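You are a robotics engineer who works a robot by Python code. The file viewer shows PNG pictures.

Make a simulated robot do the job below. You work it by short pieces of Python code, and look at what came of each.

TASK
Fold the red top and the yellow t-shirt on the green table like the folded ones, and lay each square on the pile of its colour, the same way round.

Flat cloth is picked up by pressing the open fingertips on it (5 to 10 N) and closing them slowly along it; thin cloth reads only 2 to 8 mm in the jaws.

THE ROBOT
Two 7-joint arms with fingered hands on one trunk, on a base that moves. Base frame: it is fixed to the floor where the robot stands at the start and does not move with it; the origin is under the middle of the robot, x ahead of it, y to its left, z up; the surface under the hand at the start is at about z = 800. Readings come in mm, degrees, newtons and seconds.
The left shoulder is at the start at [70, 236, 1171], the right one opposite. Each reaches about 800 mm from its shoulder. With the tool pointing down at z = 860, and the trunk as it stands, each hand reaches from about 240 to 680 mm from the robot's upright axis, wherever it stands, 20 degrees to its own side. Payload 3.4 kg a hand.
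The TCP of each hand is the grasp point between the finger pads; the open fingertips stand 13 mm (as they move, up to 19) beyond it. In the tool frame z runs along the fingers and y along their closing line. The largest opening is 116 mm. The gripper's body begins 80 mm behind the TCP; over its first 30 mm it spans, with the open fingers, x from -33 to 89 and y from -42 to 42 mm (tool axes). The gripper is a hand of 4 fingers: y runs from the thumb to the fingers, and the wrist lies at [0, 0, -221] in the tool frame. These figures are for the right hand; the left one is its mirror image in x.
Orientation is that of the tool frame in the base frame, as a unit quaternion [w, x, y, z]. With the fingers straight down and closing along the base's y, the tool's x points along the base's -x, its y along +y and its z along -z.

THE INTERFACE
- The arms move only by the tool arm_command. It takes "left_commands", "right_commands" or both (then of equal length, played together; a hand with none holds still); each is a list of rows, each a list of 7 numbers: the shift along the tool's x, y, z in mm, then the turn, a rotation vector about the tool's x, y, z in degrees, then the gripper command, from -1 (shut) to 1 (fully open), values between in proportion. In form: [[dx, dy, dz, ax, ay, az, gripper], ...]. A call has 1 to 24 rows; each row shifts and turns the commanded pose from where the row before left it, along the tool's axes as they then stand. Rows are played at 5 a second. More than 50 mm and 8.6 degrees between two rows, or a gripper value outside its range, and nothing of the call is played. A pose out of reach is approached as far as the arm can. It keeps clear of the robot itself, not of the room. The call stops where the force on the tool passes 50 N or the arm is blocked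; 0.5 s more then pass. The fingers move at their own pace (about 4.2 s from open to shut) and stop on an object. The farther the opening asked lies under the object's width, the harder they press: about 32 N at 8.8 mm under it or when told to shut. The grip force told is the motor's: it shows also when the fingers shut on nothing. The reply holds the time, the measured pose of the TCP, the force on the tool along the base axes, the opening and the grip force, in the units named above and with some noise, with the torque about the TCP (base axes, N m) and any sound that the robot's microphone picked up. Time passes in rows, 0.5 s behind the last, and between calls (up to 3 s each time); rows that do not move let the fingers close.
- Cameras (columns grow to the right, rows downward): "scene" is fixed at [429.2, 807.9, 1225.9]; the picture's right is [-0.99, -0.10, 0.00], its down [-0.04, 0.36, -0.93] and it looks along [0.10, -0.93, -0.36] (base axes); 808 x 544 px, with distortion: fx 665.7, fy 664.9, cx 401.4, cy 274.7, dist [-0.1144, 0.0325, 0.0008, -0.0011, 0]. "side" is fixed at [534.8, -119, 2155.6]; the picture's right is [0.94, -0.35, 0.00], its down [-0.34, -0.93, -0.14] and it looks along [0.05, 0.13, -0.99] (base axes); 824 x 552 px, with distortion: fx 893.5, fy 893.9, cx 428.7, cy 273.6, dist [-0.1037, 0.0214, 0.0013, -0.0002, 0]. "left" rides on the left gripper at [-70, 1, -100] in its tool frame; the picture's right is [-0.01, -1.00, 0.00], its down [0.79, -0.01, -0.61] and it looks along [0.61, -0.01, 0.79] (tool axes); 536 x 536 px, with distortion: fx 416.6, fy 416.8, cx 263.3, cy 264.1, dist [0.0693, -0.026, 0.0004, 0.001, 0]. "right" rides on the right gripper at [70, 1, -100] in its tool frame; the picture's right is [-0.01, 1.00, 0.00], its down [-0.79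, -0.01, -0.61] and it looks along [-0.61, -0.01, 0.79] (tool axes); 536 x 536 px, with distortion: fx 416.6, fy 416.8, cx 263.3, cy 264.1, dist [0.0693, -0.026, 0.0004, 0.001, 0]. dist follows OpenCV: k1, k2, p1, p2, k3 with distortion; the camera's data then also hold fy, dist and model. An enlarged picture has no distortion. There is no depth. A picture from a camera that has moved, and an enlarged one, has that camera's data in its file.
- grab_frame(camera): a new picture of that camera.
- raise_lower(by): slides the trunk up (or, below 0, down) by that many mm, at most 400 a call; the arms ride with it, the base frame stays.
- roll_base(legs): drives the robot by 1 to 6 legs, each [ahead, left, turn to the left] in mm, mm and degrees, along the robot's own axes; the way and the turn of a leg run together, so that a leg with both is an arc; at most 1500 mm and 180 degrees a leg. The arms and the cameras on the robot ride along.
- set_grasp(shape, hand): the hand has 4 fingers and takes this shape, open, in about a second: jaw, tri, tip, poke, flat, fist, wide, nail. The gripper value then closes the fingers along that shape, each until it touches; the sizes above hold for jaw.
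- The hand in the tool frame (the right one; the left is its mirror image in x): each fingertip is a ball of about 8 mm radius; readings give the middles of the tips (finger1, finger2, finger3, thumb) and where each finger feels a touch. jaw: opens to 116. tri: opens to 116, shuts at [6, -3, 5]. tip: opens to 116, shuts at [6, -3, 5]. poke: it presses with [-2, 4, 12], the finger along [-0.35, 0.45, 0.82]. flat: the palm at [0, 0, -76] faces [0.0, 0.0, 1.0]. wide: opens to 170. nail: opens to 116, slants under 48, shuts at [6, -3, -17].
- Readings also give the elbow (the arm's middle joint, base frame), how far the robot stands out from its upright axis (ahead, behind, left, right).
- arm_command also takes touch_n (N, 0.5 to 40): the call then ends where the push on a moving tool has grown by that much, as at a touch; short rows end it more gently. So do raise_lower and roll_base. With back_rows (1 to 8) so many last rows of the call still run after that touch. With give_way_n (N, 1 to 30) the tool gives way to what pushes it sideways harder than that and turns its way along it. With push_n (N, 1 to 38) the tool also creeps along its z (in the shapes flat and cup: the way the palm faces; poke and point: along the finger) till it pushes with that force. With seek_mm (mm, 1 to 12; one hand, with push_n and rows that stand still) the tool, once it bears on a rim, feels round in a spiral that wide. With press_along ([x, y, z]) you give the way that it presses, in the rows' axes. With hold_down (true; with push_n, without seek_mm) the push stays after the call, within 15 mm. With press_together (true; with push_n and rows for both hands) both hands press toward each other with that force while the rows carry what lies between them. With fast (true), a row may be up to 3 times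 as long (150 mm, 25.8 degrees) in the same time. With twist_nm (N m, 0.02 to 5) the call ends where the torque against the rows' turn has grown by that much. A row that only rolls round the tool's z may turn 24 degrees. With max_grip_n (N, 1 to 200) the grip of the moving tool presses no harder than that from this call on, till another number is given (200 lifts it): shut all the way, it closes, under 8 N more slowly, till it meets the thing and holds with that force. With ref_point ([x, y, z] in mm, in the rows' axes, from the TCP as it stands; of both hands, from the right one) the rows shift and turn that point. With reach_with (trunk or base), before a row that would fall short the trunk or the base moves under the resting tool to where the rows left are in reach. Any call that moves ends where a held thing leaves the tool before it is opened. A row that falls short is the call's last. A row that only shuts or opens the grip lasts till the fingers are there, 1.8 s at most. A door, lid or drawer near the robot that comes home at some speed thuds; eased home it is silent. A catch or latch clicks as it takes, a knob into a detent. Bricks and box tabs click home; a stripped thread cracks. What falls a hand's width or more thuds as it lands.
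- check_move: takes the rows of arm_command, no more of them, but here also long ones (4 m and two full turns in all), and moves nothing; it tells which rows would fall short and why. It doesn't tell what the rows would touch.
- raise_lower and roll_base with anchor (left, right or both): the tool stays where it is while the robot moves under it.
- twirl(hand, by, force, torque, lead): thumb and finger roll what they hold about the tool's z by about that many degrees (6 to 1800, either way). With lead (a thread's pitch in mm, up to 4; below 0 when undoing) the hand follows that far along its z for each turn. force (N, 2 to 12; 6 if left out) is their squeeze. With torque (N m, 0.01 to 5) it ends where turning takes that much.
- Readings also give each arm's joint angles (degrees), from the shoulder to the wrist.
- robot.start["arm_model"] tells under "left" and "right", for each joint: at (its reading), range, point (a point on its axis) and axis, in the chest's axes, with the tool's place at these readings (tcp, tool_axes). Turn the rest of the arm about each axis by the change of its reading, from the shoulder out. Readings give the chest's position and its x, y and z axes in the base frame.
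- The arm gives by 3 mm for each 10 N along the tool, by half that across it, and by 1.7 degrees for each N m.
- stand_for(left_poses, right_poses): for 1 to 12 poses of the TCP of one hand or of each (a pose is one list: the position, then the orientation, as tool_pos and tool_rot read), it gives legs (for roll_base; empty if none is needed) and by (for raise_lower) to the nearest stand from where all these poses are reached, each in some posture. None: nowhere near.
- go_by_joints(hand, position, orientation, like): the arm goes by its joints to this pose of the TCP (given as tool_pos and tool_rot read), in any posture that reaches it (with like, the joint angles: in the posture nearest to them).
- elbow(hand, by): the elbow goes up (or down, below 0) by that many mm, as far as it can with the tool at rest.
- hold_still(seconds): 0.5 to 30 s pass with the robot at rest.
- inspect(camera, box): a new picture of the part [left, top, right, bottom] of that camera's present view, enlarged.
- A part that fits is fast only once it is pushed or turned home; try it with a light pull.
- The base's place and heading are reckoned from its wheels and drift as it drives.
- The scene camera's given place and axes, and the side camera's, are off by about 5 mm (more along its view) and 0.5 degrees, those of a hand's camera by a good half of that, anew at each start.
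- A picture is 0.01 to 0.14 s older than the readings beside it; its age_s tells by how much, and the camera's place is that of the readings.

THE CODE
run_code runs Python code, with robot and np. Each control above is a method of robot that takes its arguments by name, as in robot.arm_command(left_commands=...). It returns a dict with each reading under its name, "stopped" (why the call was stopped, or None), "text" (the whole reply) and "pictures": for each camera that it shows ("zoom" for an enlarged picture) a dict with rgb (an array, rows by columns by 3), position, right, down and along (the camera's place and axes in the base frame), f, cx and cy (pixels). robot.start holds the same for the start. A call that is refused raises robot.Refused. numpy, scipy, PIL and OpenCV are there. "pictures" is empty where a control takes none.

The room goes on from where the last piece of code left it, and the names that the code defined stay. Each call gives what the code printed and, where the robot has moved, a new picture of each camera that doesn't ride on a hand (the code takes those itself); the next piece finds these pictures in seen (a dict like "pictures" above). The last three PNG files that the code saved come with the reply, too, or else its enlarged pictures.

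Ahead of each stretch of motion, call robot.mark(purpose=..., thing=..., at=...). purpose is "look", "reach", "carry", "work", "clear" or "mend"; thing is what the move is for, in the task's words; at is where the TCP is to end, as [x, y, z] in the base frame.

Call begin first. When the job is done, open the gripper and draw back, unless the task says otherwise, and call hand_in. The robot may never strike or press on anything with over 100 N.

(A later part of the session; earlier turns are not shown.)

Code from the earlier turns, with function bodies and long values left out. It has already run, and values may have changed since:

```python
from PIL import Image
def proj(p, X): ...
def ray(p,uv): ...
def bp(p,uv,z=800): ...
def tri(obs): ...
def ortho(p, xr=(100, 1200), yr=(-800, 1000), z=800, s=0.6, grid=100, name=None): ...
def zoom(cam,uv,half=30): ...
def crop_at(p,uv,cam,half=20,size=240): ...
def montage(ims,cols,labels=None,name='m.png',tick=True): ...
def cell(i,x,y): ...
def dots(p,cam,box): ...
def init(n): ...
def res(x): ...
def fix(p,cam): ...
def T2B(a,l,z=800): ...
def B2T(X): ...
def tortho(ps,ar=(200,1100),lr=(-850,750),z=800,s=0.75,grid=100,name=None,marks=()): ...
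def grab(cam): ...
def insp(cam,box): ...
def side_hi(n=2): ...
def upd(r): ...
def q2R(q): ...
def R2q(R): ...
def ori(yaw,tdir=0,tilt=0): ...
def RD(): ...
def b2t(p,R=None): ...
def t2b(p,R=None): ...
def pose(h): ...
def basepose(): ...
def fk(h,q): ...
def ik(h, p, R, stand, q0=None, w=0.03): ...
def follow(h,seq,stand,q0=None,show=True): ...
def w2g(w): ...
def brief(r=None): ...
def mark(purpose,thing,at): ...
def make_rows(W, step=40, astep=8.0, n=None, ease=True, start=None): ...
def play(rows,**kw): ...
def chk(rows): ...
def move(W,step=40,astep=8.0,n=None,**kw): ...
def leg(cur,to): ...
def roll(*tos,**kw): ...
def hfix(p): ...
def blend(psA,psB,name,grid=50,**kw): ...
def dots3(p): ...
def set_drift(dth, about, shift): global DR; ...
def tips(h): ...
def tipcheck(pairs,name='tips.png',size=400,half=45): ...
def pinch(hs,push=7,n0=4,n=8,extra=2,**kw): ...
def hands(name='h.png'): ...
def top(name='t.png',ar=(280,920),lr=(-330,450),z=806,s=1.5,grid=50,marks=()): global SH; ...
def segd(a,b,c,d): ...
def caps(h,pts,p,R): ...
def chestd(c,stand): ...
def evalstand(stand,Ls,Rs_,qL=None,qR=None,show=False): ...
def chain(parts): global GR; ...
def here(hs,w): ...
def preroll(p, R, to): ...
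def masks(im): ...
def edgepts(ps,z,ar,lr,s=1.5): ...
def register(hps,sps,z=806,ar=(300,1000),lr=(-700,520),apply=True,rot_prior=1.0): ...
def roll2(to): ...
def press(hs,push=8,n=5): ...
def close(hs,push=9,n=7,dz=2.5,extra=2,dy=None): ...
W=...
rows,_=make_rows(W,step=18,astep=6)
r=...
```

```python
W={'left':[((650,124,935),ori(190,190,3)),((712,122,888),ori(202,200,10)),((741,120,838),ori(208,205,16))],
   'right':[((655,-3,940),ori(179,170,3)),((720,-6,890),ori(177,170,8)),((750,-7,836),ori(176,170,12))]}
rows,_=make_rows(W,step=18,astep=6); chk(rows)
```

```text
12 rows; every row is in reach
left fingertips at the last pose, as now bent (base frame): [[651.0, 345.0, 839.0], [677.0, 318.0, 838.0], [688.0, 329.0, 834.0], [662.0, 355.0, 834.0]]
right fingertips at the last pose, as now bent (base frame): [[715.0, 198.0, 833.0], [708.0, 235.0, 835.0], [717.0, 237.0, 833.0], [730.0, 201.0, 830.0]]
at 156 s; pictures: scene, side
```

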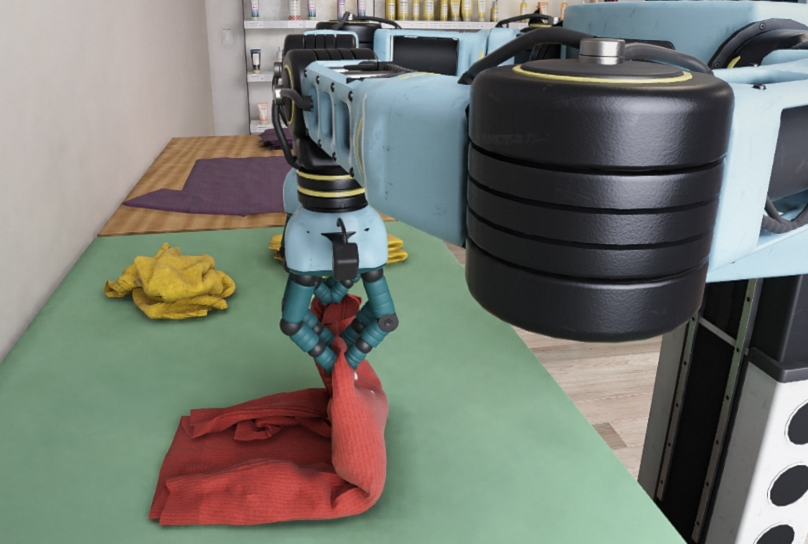

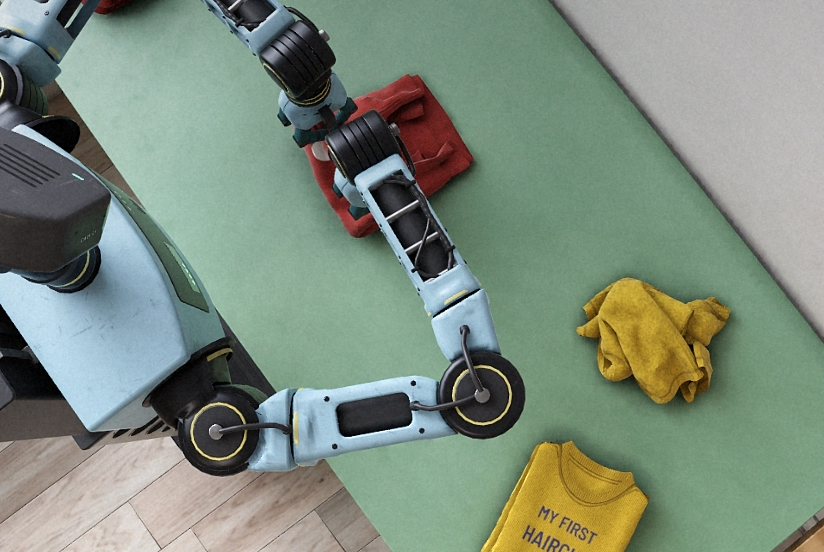

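```python
r=play(rows); brief(); hands(); top(ar=(450,850),lr=(-100,280),s=2.2,z=820)
sc=insp('scene',[110,350,420,544]); Image.fromarray(sc['rgb']).save('a.png')
```

```text
left [740.2 119.7 838. ] yaw -152 z [-0.24 -0.12 -0.96] w 13.8 gf 31.8 F [ 0.5 -1.2 -0.3] q [  75.    8.  -87.   48.   93.  -87. -114.]
right [749.6  -6.9 835.9] yaw 176 z [-0.2   0.04 -0.98] w 7.9 gf 32.3 F [-0.   0.9  1.6] q [  78.   12.  -94.   52.   94.  -86. -135.]
t 159.6 base [205.7  64.7   0.6] chest z 1175.5 stopped: None
at 160 s; pictures: scene, side, h.png, t.png, a.png
```

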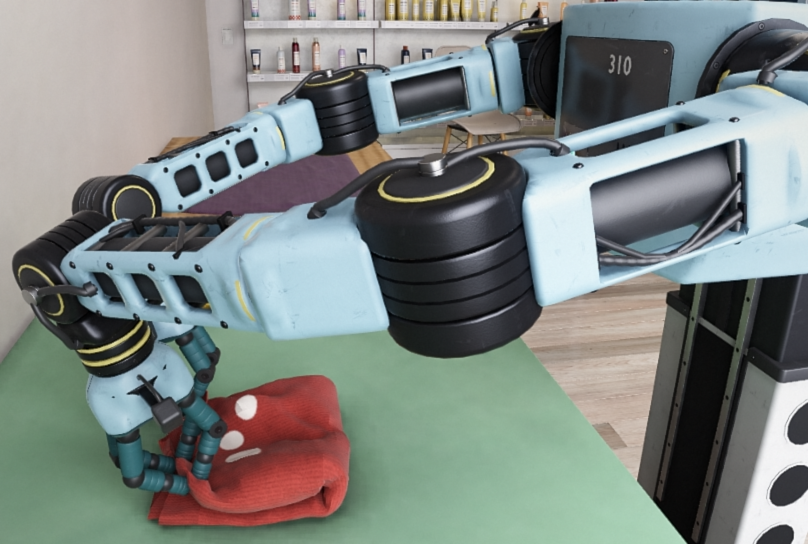

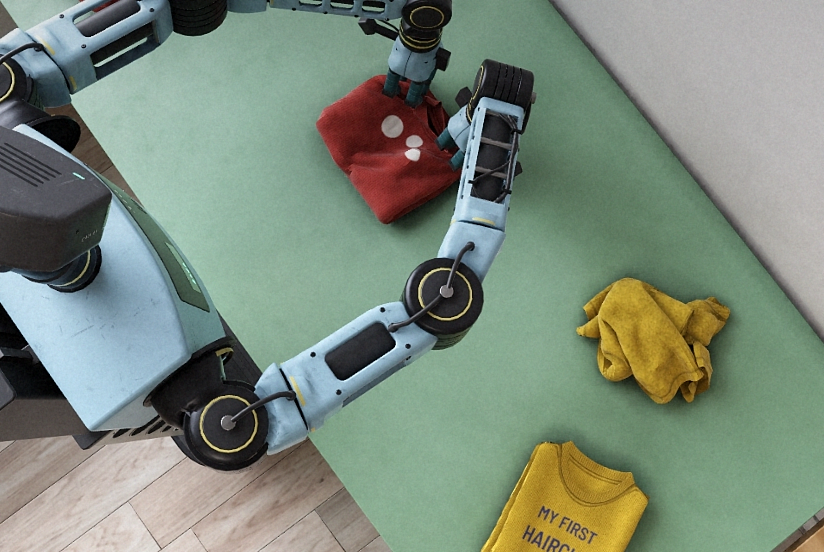

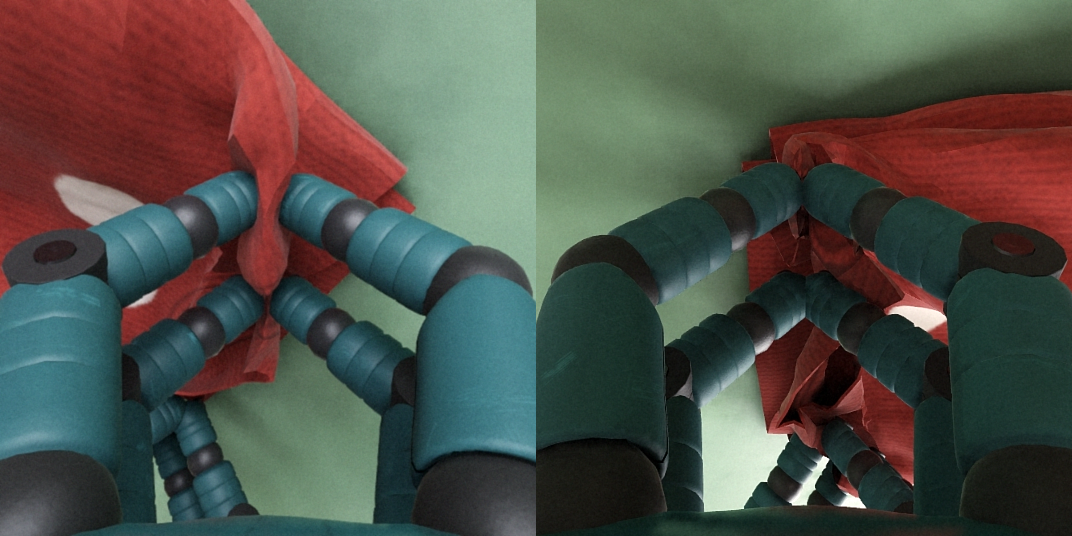

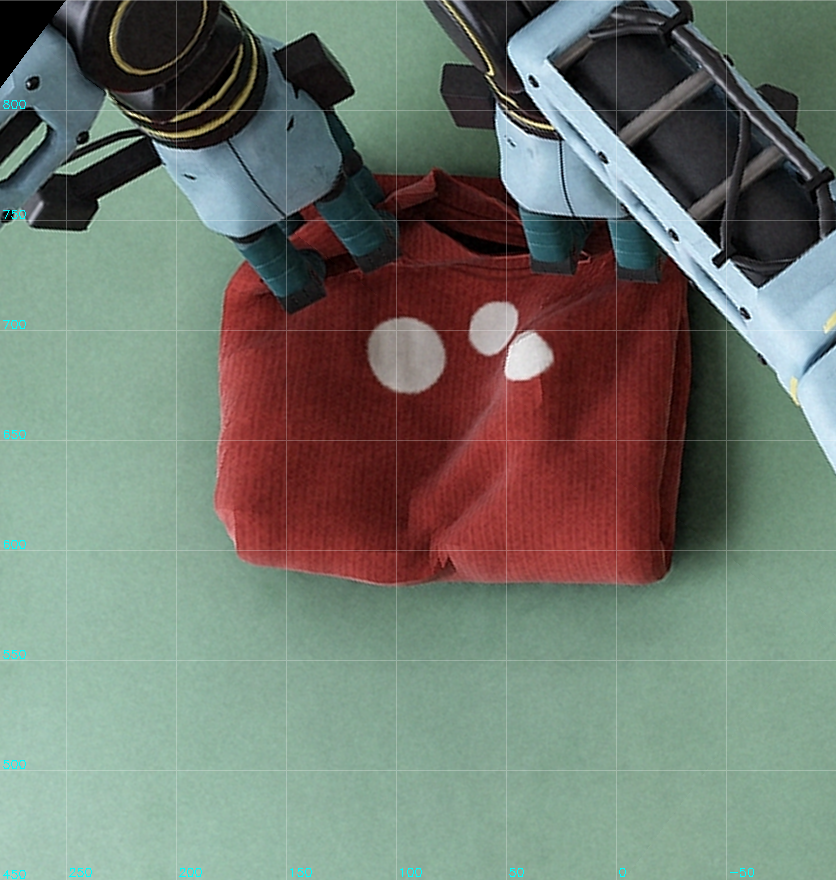

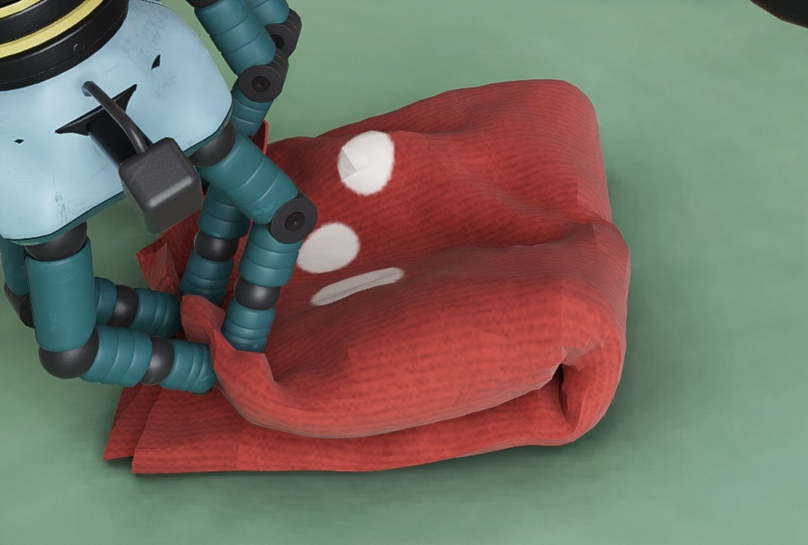

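```python
mark('clear','red top',(700,190,890))
rows=chain([({'left':[((745,118,834),ori(208,205,16))],'right':[((752,-10,832),ori(176,170,11))]},dict(n=1)),
 ({'left':[((755,122,834),ori(207,205,13),30)],'right':[((761,-11,832),ori(176,170,8),26)]},dict(n=5,ease=False)),
 ({'left':[((778,130,833),ori(206,205,6),30),((785,138,865),ori(210,205,2),32),((745,175,905),ori(240,-90,14),50),((690,178,890),ori(266,-90,27),62)],
   'right':[((783,-13,831),ori(176,170,2),26),((786,-20,865),ori(168,170,0),30),((745,-45,905),ori(128,90,14),50),((682,-48,890),ori(86,90,27),62)]},dict(step=20))])
chk(rows)
```

```text
21 rows; every row is in reach
left fingertips at the last pose, as now bent (base frame): [[587.0, 366.0, 892.0], [625.0, 374.0, 893.0], [621.0, 388.0, 886.0], [585.0, 380.0, 884.0]]
right fingertips at the last pose, as now bent (base frame): [[645.0, 160.0, 890.0], [682.0, 168.0, 890.0], [684.0, 159.0, 885.0], [648.0, 146.0, 885.0]]
at 160 s; pictures: scene, side
```

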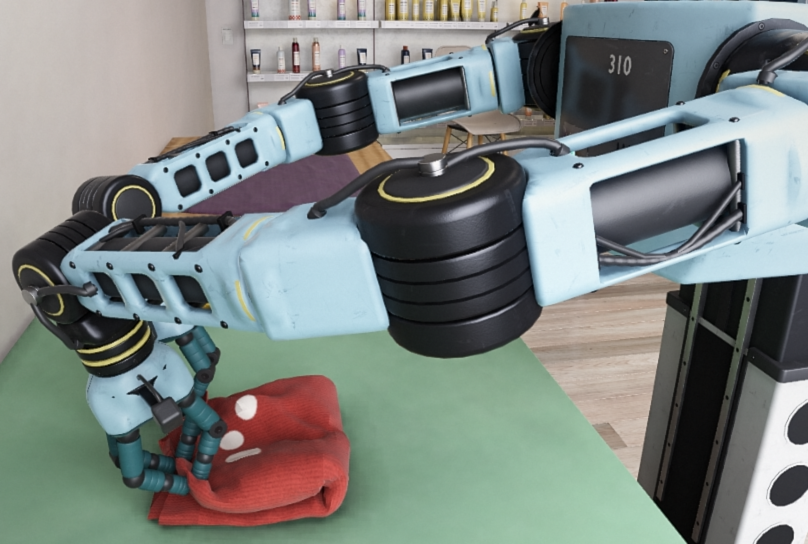

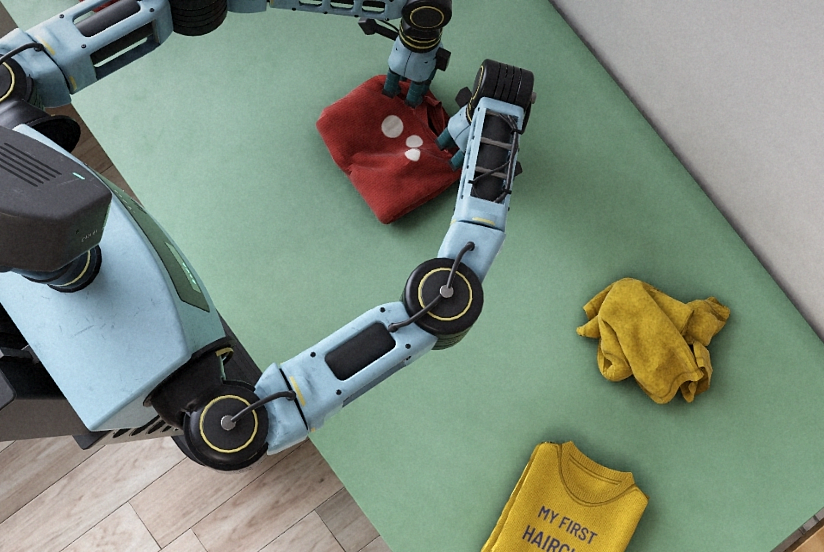

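```python
r=play(rows); brief(); HL,HR=hands(); top(ar=(520,850),lr=(-100,260),s=2.5,z=825,grid=25)
sc=insp('scene',[110,350,420,544]); Image.fromarray(sc['rgb']).save('a.png')
```

```text
left [690.  178.5 891.3] yaw -94 z [-0.01 -0.45 -0.89] w 61.8 gf 0.0 F [-0.2 -1.1  0.7] q [ 73.  48. -83.  99.  97. -66. -49.]
right [682.4 -48.3 889.7] yaw 86 z [-0.    0.46 -0.89] w 61.9 gf 0.2 F [-1.7 -1.4  1. ] q [ 75.  52. -87. 103.  98. -63. -40.]
t 164.6 base [205.7  64.7   0.6] chest z 1175.6 stopped: None
at 165 s; pictures: scene, side, h.png, t.png, a.png
```

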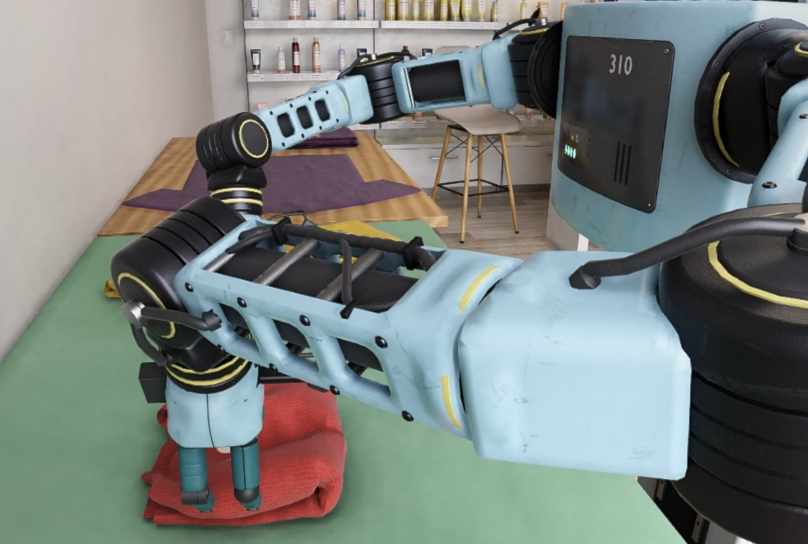

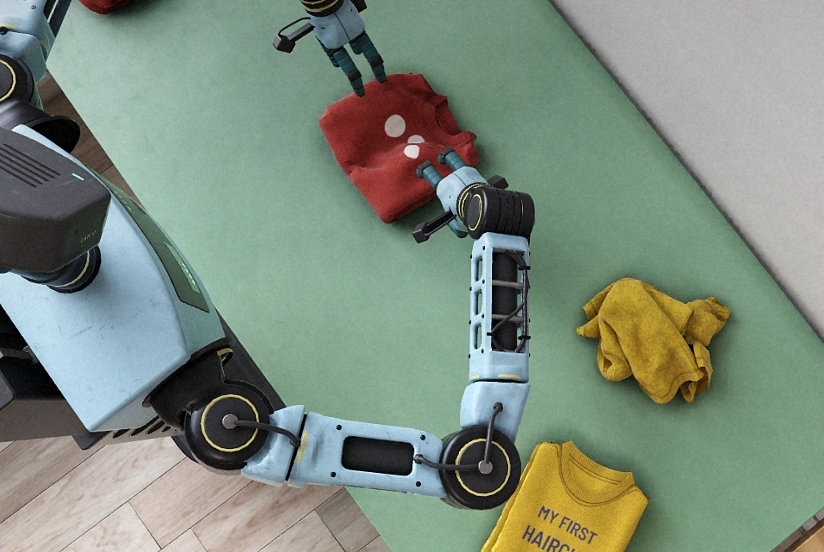

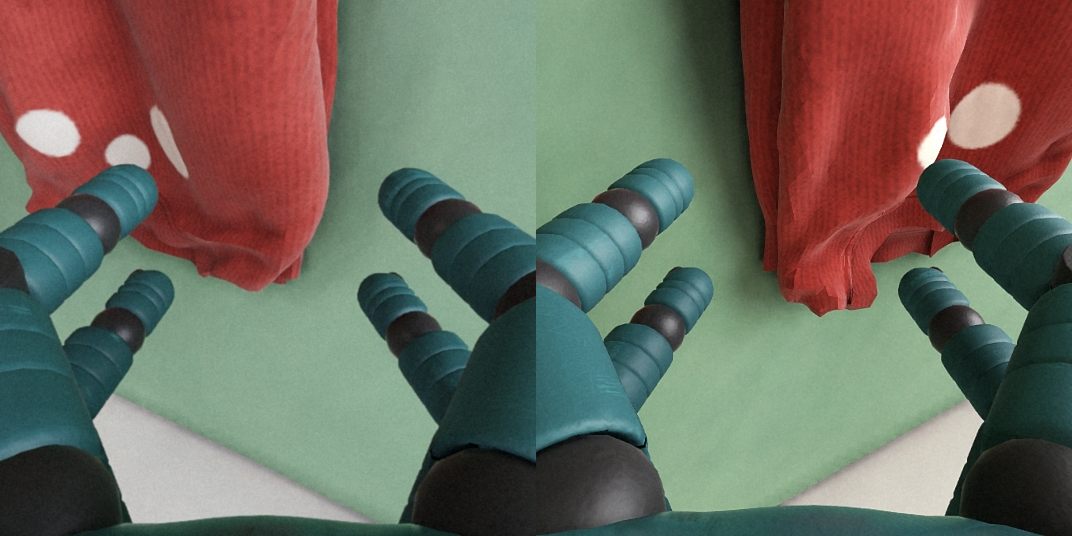

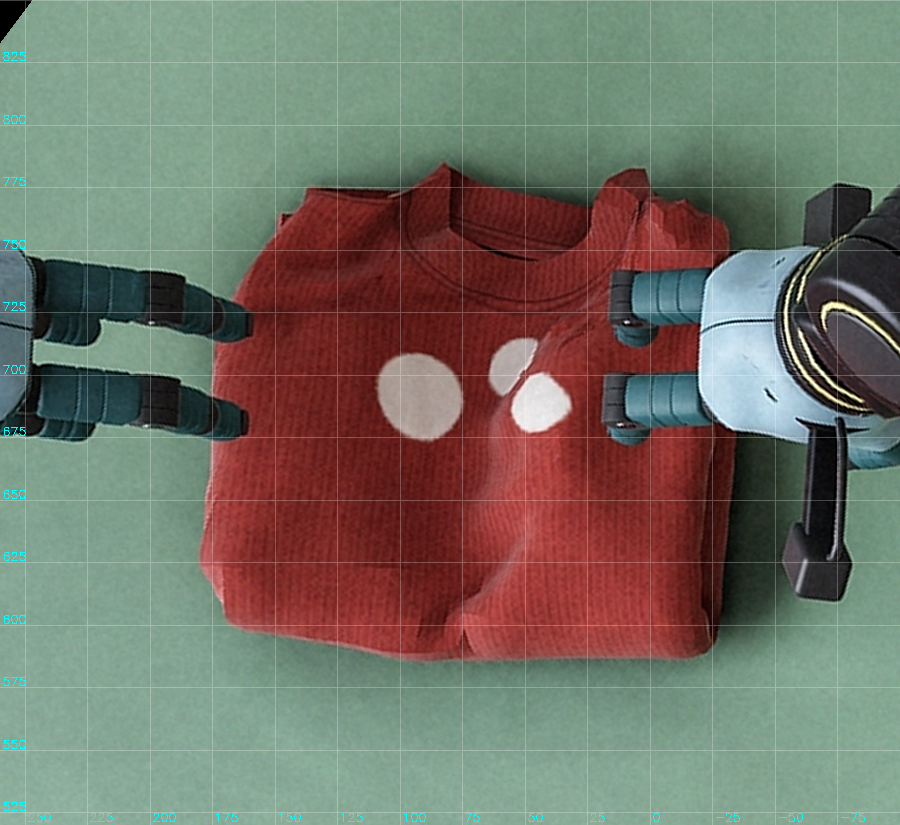

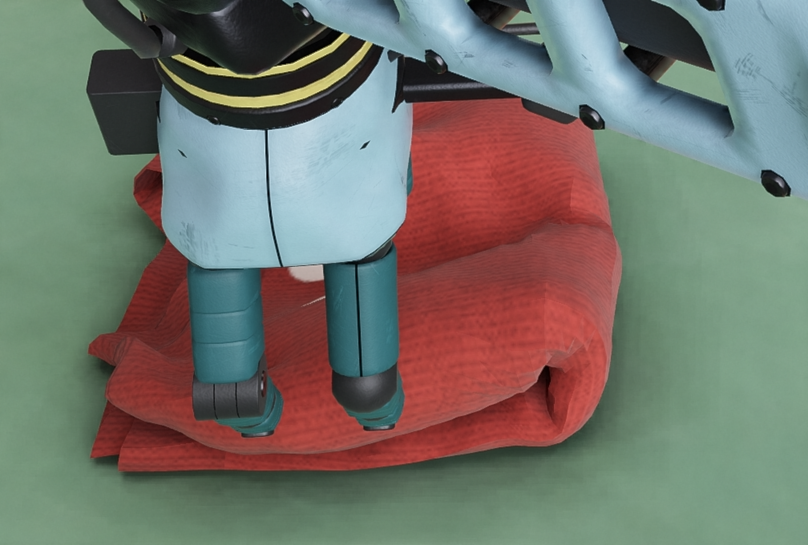

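```python
for p,uv,z in [(HL,(329,150),825),(HL,(337,50),808),(HL,(303,270),808),(HR,(756-536,180),810),(HR,(778-536,180),828)]: print(np.round(B2T(bp(p,uv,z)),1))
def from_tip(tip,R,w,sy=-1):
    return np.array(tip,float)-R.apply([0,sy*(w/2+8),5])
RLs=ori(-94,-94,35); RRs=ori(86,86,35)
mark('reach','red top',(695,132,820))
W={'left':[(from_tip((695,188,840),RLs,60),RLs,60),(from_tip((695,186,810),RLs,60),RLs,60)],
   'right':[(from_tip((684,-48,840),RRs,60),RRs,60),(from_tip((684,-46,810),RRs,60),RRs,60)]}
rows,_=make_rows(W,step=14,astep=5); chk(rows); r=play(rows); brief(); print(np.round(tips('left')),np.round(tips('right'))); hands();
```

```text
[687.4 173.6 825. ]
[655.3 169.1 808. ]
[765.9 155.7 808. ]
[698.7 -31.5 810. ]
[692.6 -27.7 828. ]
6 rows; every row is in reach
left fingertips at the last pose, as now bent (base frame): [[603.0, 321.0, 853.0], [640.0, 330.0, 853.0], [625.0, 391.0, 809.0], [589.0, 383.0, 809.0]]
right fingertips at the last pose, as now bent (base frame): [[633.0, 217.0, 854.0], [670.0, 226.0, 854.0], [685.0, 164.0, 810.0], [648.0, 155.0, 810.0]]
left [693.1 158.2 835.5] yaw -94 z [-0.04 -0.57 -0.82] w 60.3 gf 0.1 F [-0.8 -0.9  0.7] q [ 64.  44. -82.  90. 101. -58. -60.]
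right [685.3 -17.8 836.2] yaw 86 z [ 0.04  0.57 -0.82] w 60.3 gf 0.2 F [-2.1 -2.1  1.3] q [ 67.  50. -89.  98.  98. -49. -46.]
t 166.3 base [205.7  64.7   0.6] chest z 1176.1 stopped: None
[[671. 126. 853.]
 [710. 123. 853.]
 [715. 185. 810.]
 [678. 188. 809.]] [[669.  17. 854.]
 [706.  14. 854.]
 [703. -48. 811.]
 [664. -44. 810.]]
at 166 s; pictures: scene, side, h.png
```

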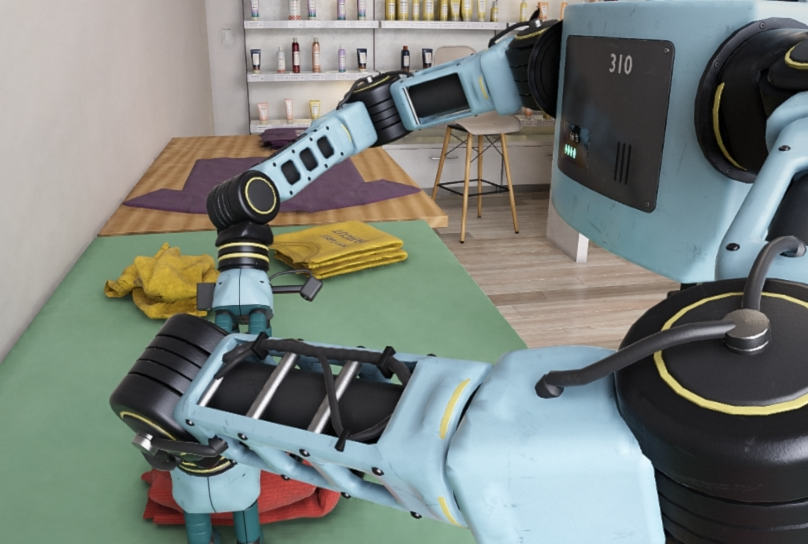

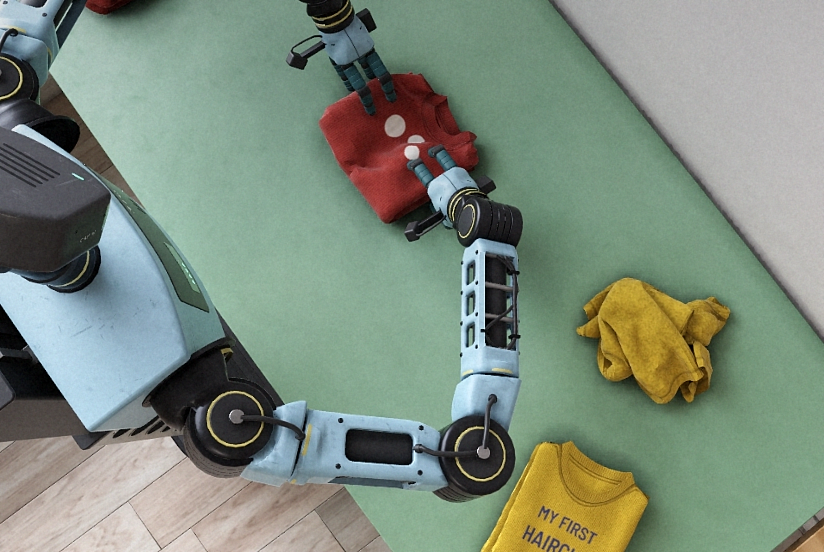

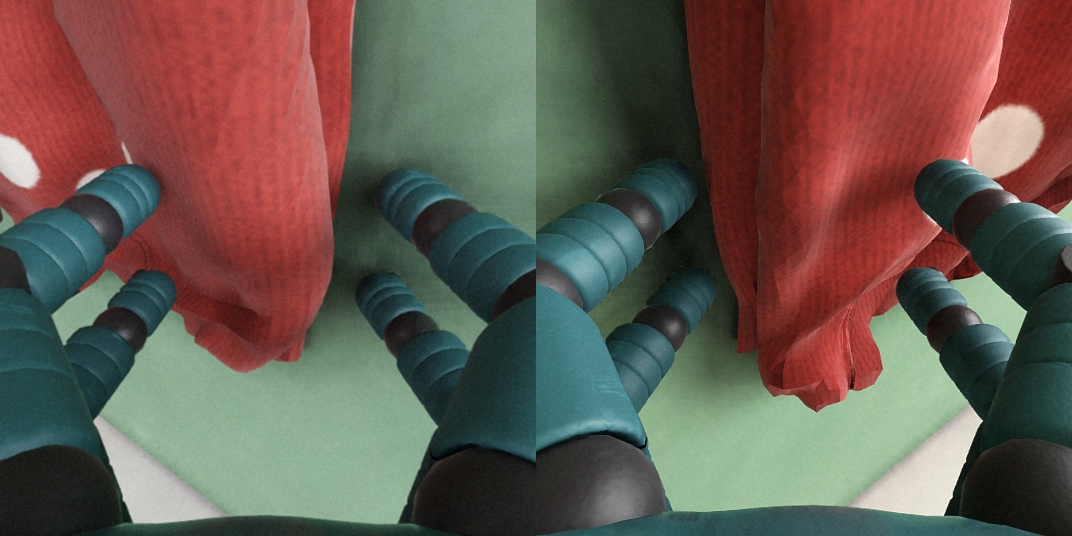

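```python
W={'left':[(from_tip((695,182,808),RLs,58),RLs,58),(from_tip((693,156,808),RLs,54),RLs,54)],
   'right':[(from_tip((684,-42,808),RRs,58),RRs,58),(from_tip((686,-19,808),RRs,54),RRs,54)]}
rows,_=make_rows(W,step=6); r=play(rows); brief(); print(np.round(tips('left')),np.round(tips('right'))); hands(); top(ar=(520,850),lr=(-100,260),s=2.5,z=825,grid=25)
```

```text
left [691.3 130.5 833. ] yaw -94 z [-0.04 -0.57 -0.82] w 54.1 gf 0.1 F [-1.8  1.2  3.4] q [ 65.  40. -84.  89. 100. -56. -56.]
right [687.8   6.  832.4] yaw 86 z [ 0.04  0.57 -0.82] w 54.4 gf 0.0 F [-1.5 -2.5  1.7] q [ 67.  46. -89.  97.  96. -48. -44.]
t 169.0 base [205.7  64.7   0.6] chest z 1175.4 stopped: None
[[669. 100. 850.]
 [708.  98. 849.]
 [712. 155. 809.]
 [675. 157. 809.]] [[671.  40. 849.]
 [710.  36. 848.]
 [705. -21. 808.]
 [667. -18. 808.]]
at 170 s; pictures: scene, side, h.png, t.png
```

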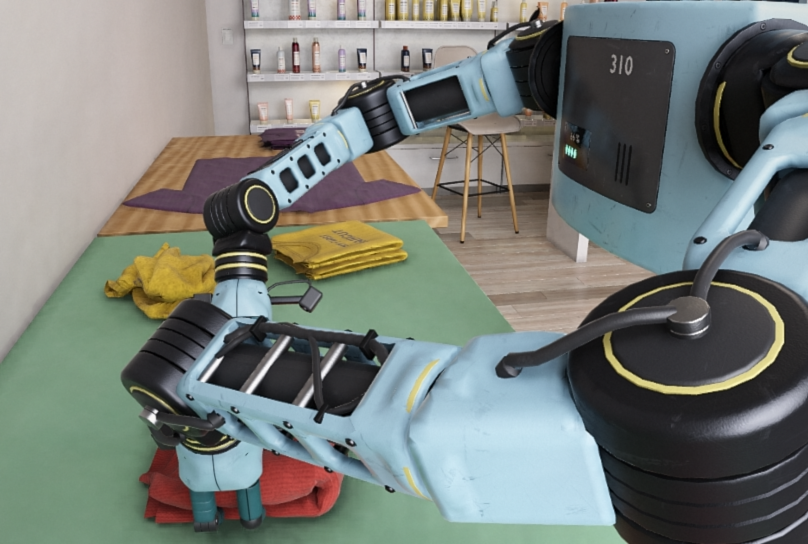

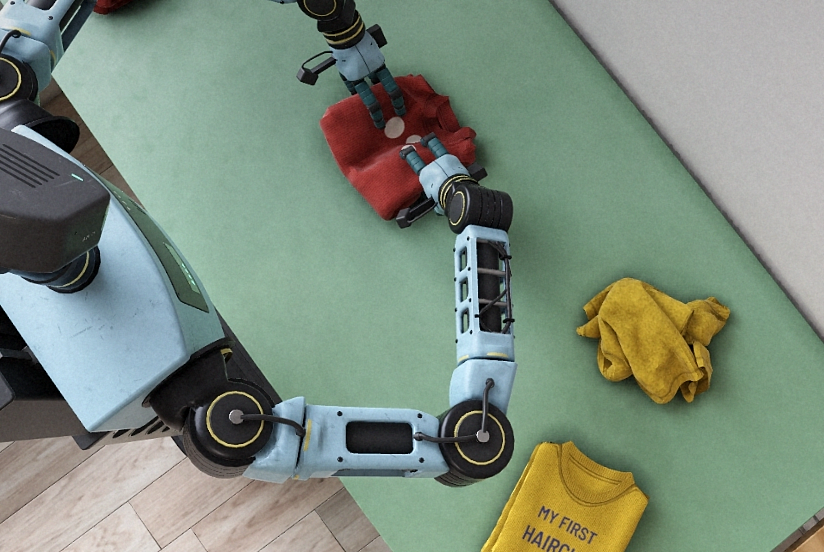

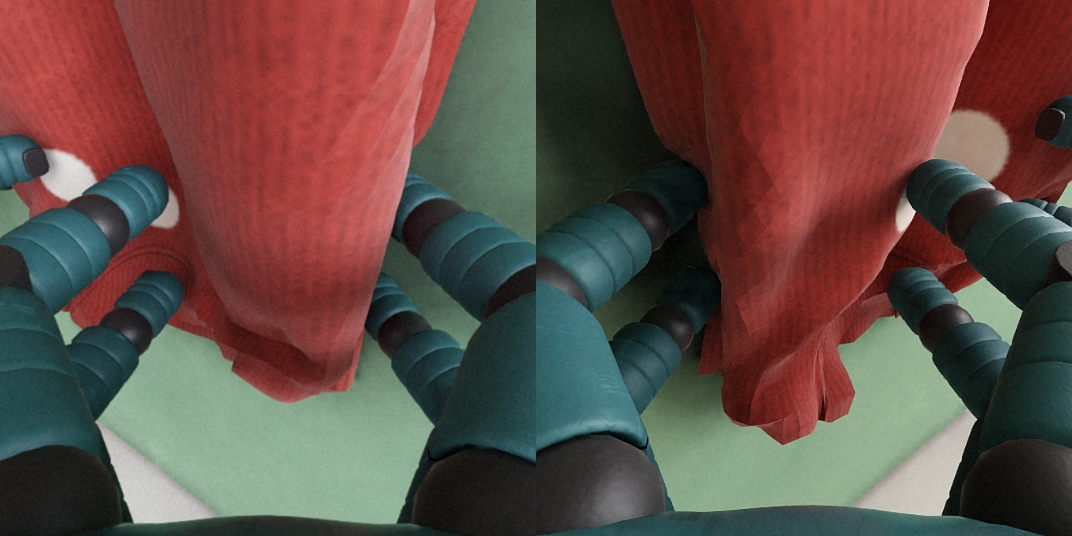

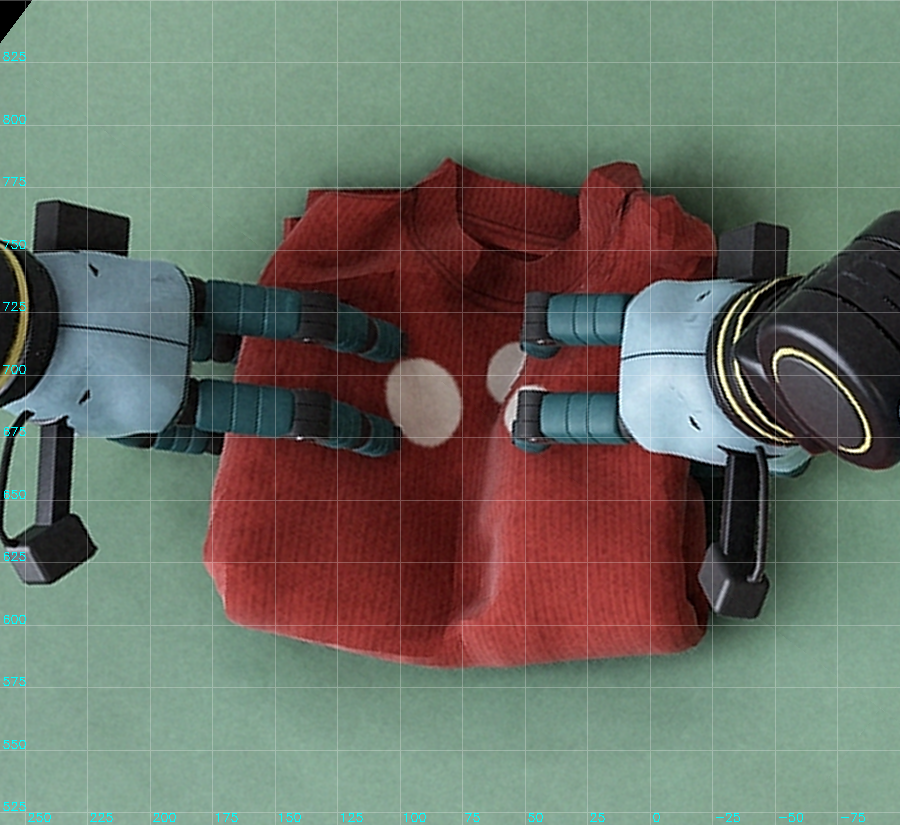

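```python
def seqtip(lst,yaw,tdir,weff=18):
    out=[]
    for a,l,z,w,t in lst:
        R=ori(yaw,tdir,t); out.append((from_tip((a,l,z),R,max(w,weff)),R,w))
    return out
W1={'left':seqtip([(693,154,808,42,14)],-94,-94),'right':seqtip([(686,-18,808,42,14)],86,86)}
rows,_=make_rows(W1,n=6,ease=False); chk(rows); r=play(rows); brief(); print(np.round(tips('left')),np.round(tips('right'))); hands('h0.png');
```

```text
6 rows; every row is in reach
left fingertips at the last pose, as now bent (base frame): [[611.0, 290.0, 823.0], [648.0, 299.0, 823.0], [632.0, 365.0, 806.0], [596.0, 356.0, 805.0]]
right fingertips at the last pose, as now bent (base frame): [[627.0, 246.0, 823.0], [664.0, 254.0, 823.0], [680.0, 187.0, 806.0], [643.0, 179.0, 806.0]]
left [691.3 126.8 820.5] yaw -94 z [-0.02 -0.24 -0.97] w 41.2 gf 0.0 F [-0.4 -1.6  5. ] q [ 73.  30. -93.  88.  84. -67. -38.]
right [688.2   8.5 819.8] yaw 86 z [ 0.02  0.24 -0.97] w 42.8 gf 0.0 F [-1.1 -0.2  3.8] q [ 77.  33. -98.  93.  84. -63. -25.]
t 172.0 base [205.7  64.7   0.6] chest z 1176.0 stopped: None
[[670.  99. 824.]
 [708.  96. 823.]
 [712. 151. 810.]
 [675. 154. 810.]] [[672.  42. 822.]
 [709.  37. 822.]
 [705. -18. 807.]
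 [667. -17. 809.]]
at 172 s; pictures: scene, side, h0.png
```

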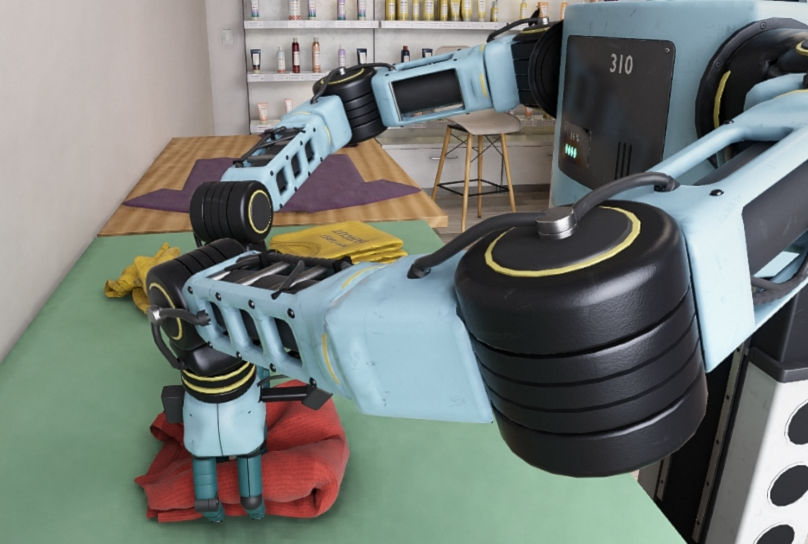

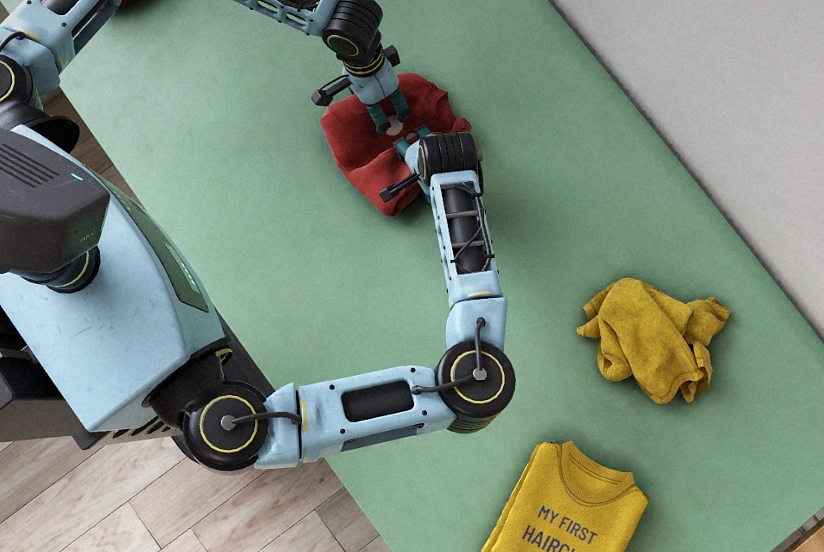

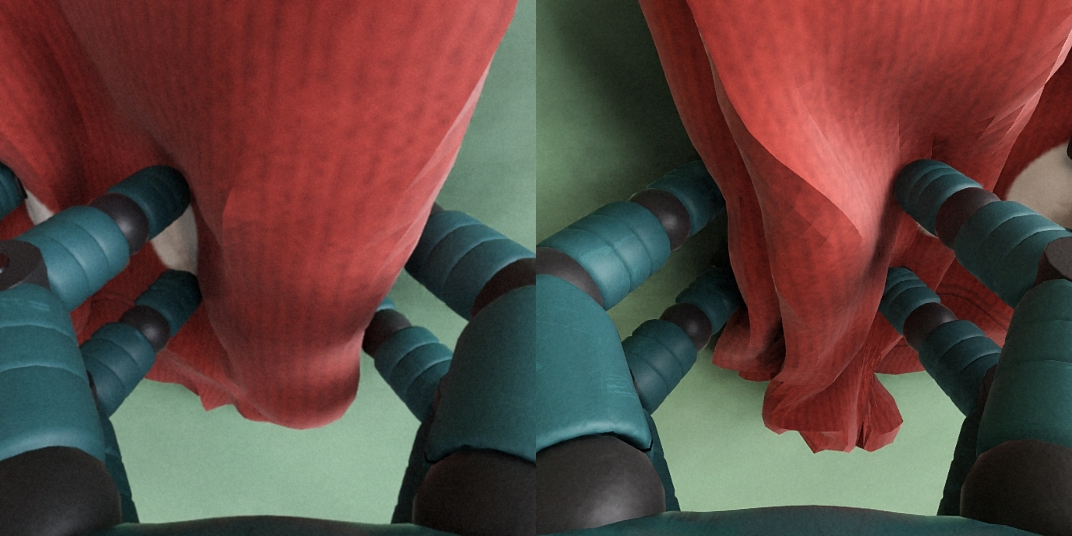

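```python
W2={'left':seqtip([(692,136,807,16,15),(692,136,807,0,15)],-94,-94,16),'right':seqtip([(687,-2,807,16,15),(687,-2,807,0,15)],86,86,16)}
rows=chain([({h:W2[h][:1] for h in W2},dict(n=7,ease=False)),({h:W2[h][1:] for h in W2},dict(n=3,ease=False))])
r=play(rows); brief(); print(np.round(tips('left')),np.round(tips('right'))); hands('h0.png');
```

```text
left [690.8 121.7 816.6] yaw -94 z [-0.02 -0.26 -0.97] w 13.7 gf 32.1 F [ 0.1 -1.8  4.7] q [ 73.  30. -92.  88.  84. -66. -38.]
right [687.9  13.7 817.2] yaw 86 z [ 0.02  0.27 -0.96] w 17.6 gf 31.8 F [-0.2  1.   6.9] q [ 76.  33. -97.  93.  84. -62. -26.]
t 175.5 base [205.7  64.7   0.6] chest z 1176.0 stopped: None
[[671. 110. 816.]
 [709. 108. 817.]
 [710. 129. 813.]
 [672. 133. 813.]] [[669.  28. 818.]
 [707.  23. 817.]
 [706.   3. 813.]
 [669.   5. 812.]]
at 176 s; pictures: scene, side, h0.png
```

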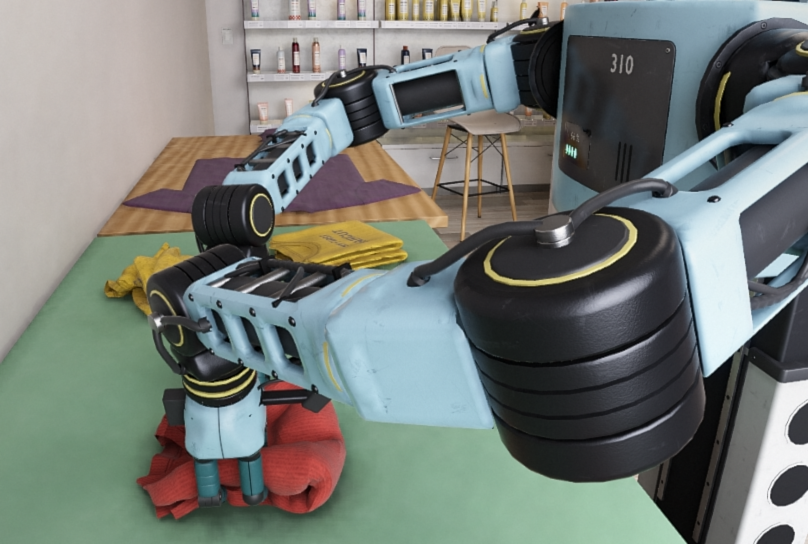

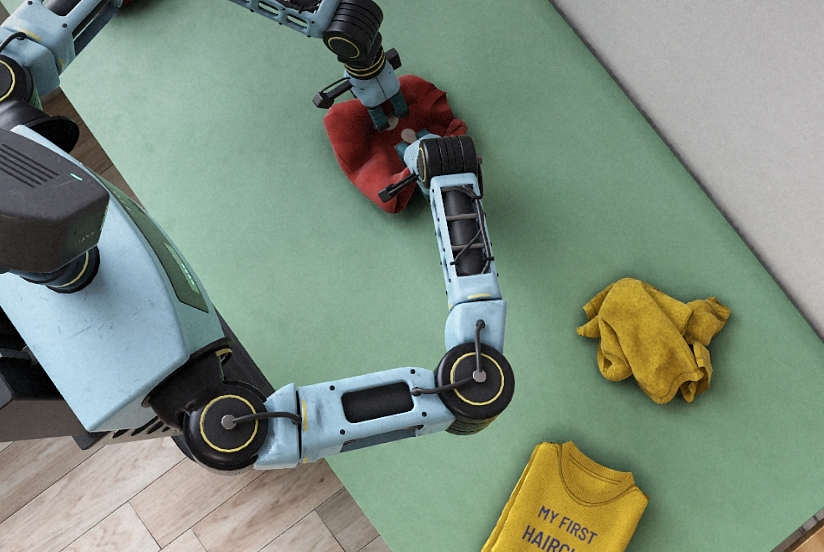

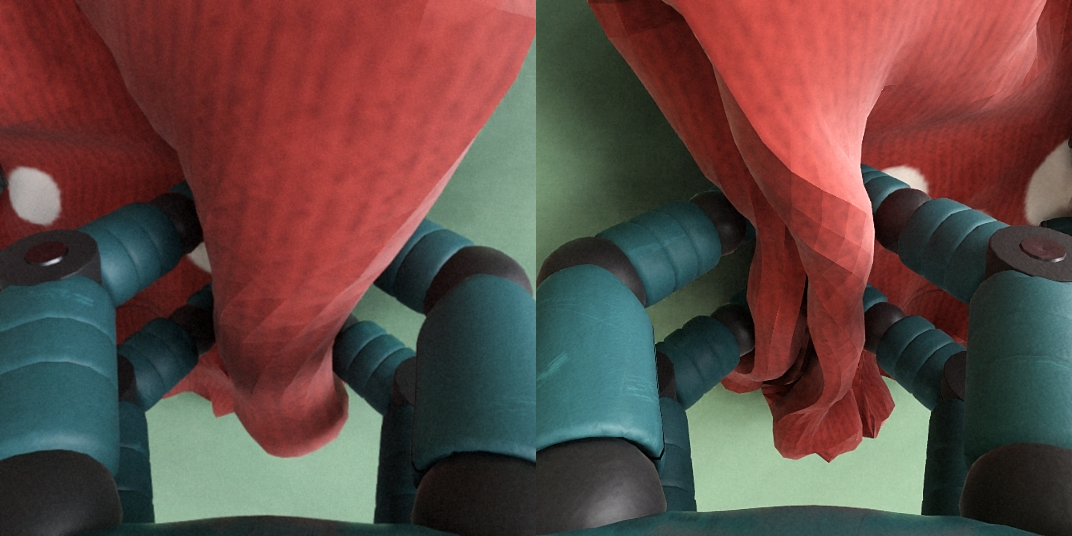

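```python
mark('carry','red top',(510,700,900))
W={'left':[((690,122,850),ori(-94,-94,20)),((650,122,945),ori(-92,-92,38))],'right':[((687,13,850),ori(86,86,20)),((648,11,945),ori(88,88,38))]}
rows,_=make_rows(W,step=14,astep=4); chk(rows); r=play(rows); brief(); hands()
sc=insp('scene',[100,250,450,544]); Image.fromarray(sc['rgb']).save('a.png')
```

```text
10 rows; every row is in reach
left fingertips at the last pose, as now bent (base frame): [[568.0, 295.0, 947.0], [605.0, 307.0, 947.0], [600.0, 322.0, 936.0], [563.0, 313.0, 935.0]]
right fingertips at the last pose, as now bent (base frame): [[594.0, 211.0, 949.0], [631.0, 220.0, 948.0], [636.0, 203.0, 935.0], [600.0, 192.0, 935.0]]
left [650.4 122.6 943.2] yaw -92 z [-0.03 -0.61 -0.79] w 13.9 gf 31.7 F [-0.9 -1.2 -0.5] q [ 72.  50. -79. 109. 102. -61. -41.]
right [649.1  10.4 943. ] yaw 87 z [ 0.02  0.61 -0.79] w 17.6 gf 31.6 F [-2.2 -1.4  0. ] q [ 76.  54. -84. 113. 101. -56. -35.]
t 178.5 base [205.7  64.7   0.6] chest z 1175.3 stopped: None
at 179 s; pictures: scene, side, h.png, a.png
```

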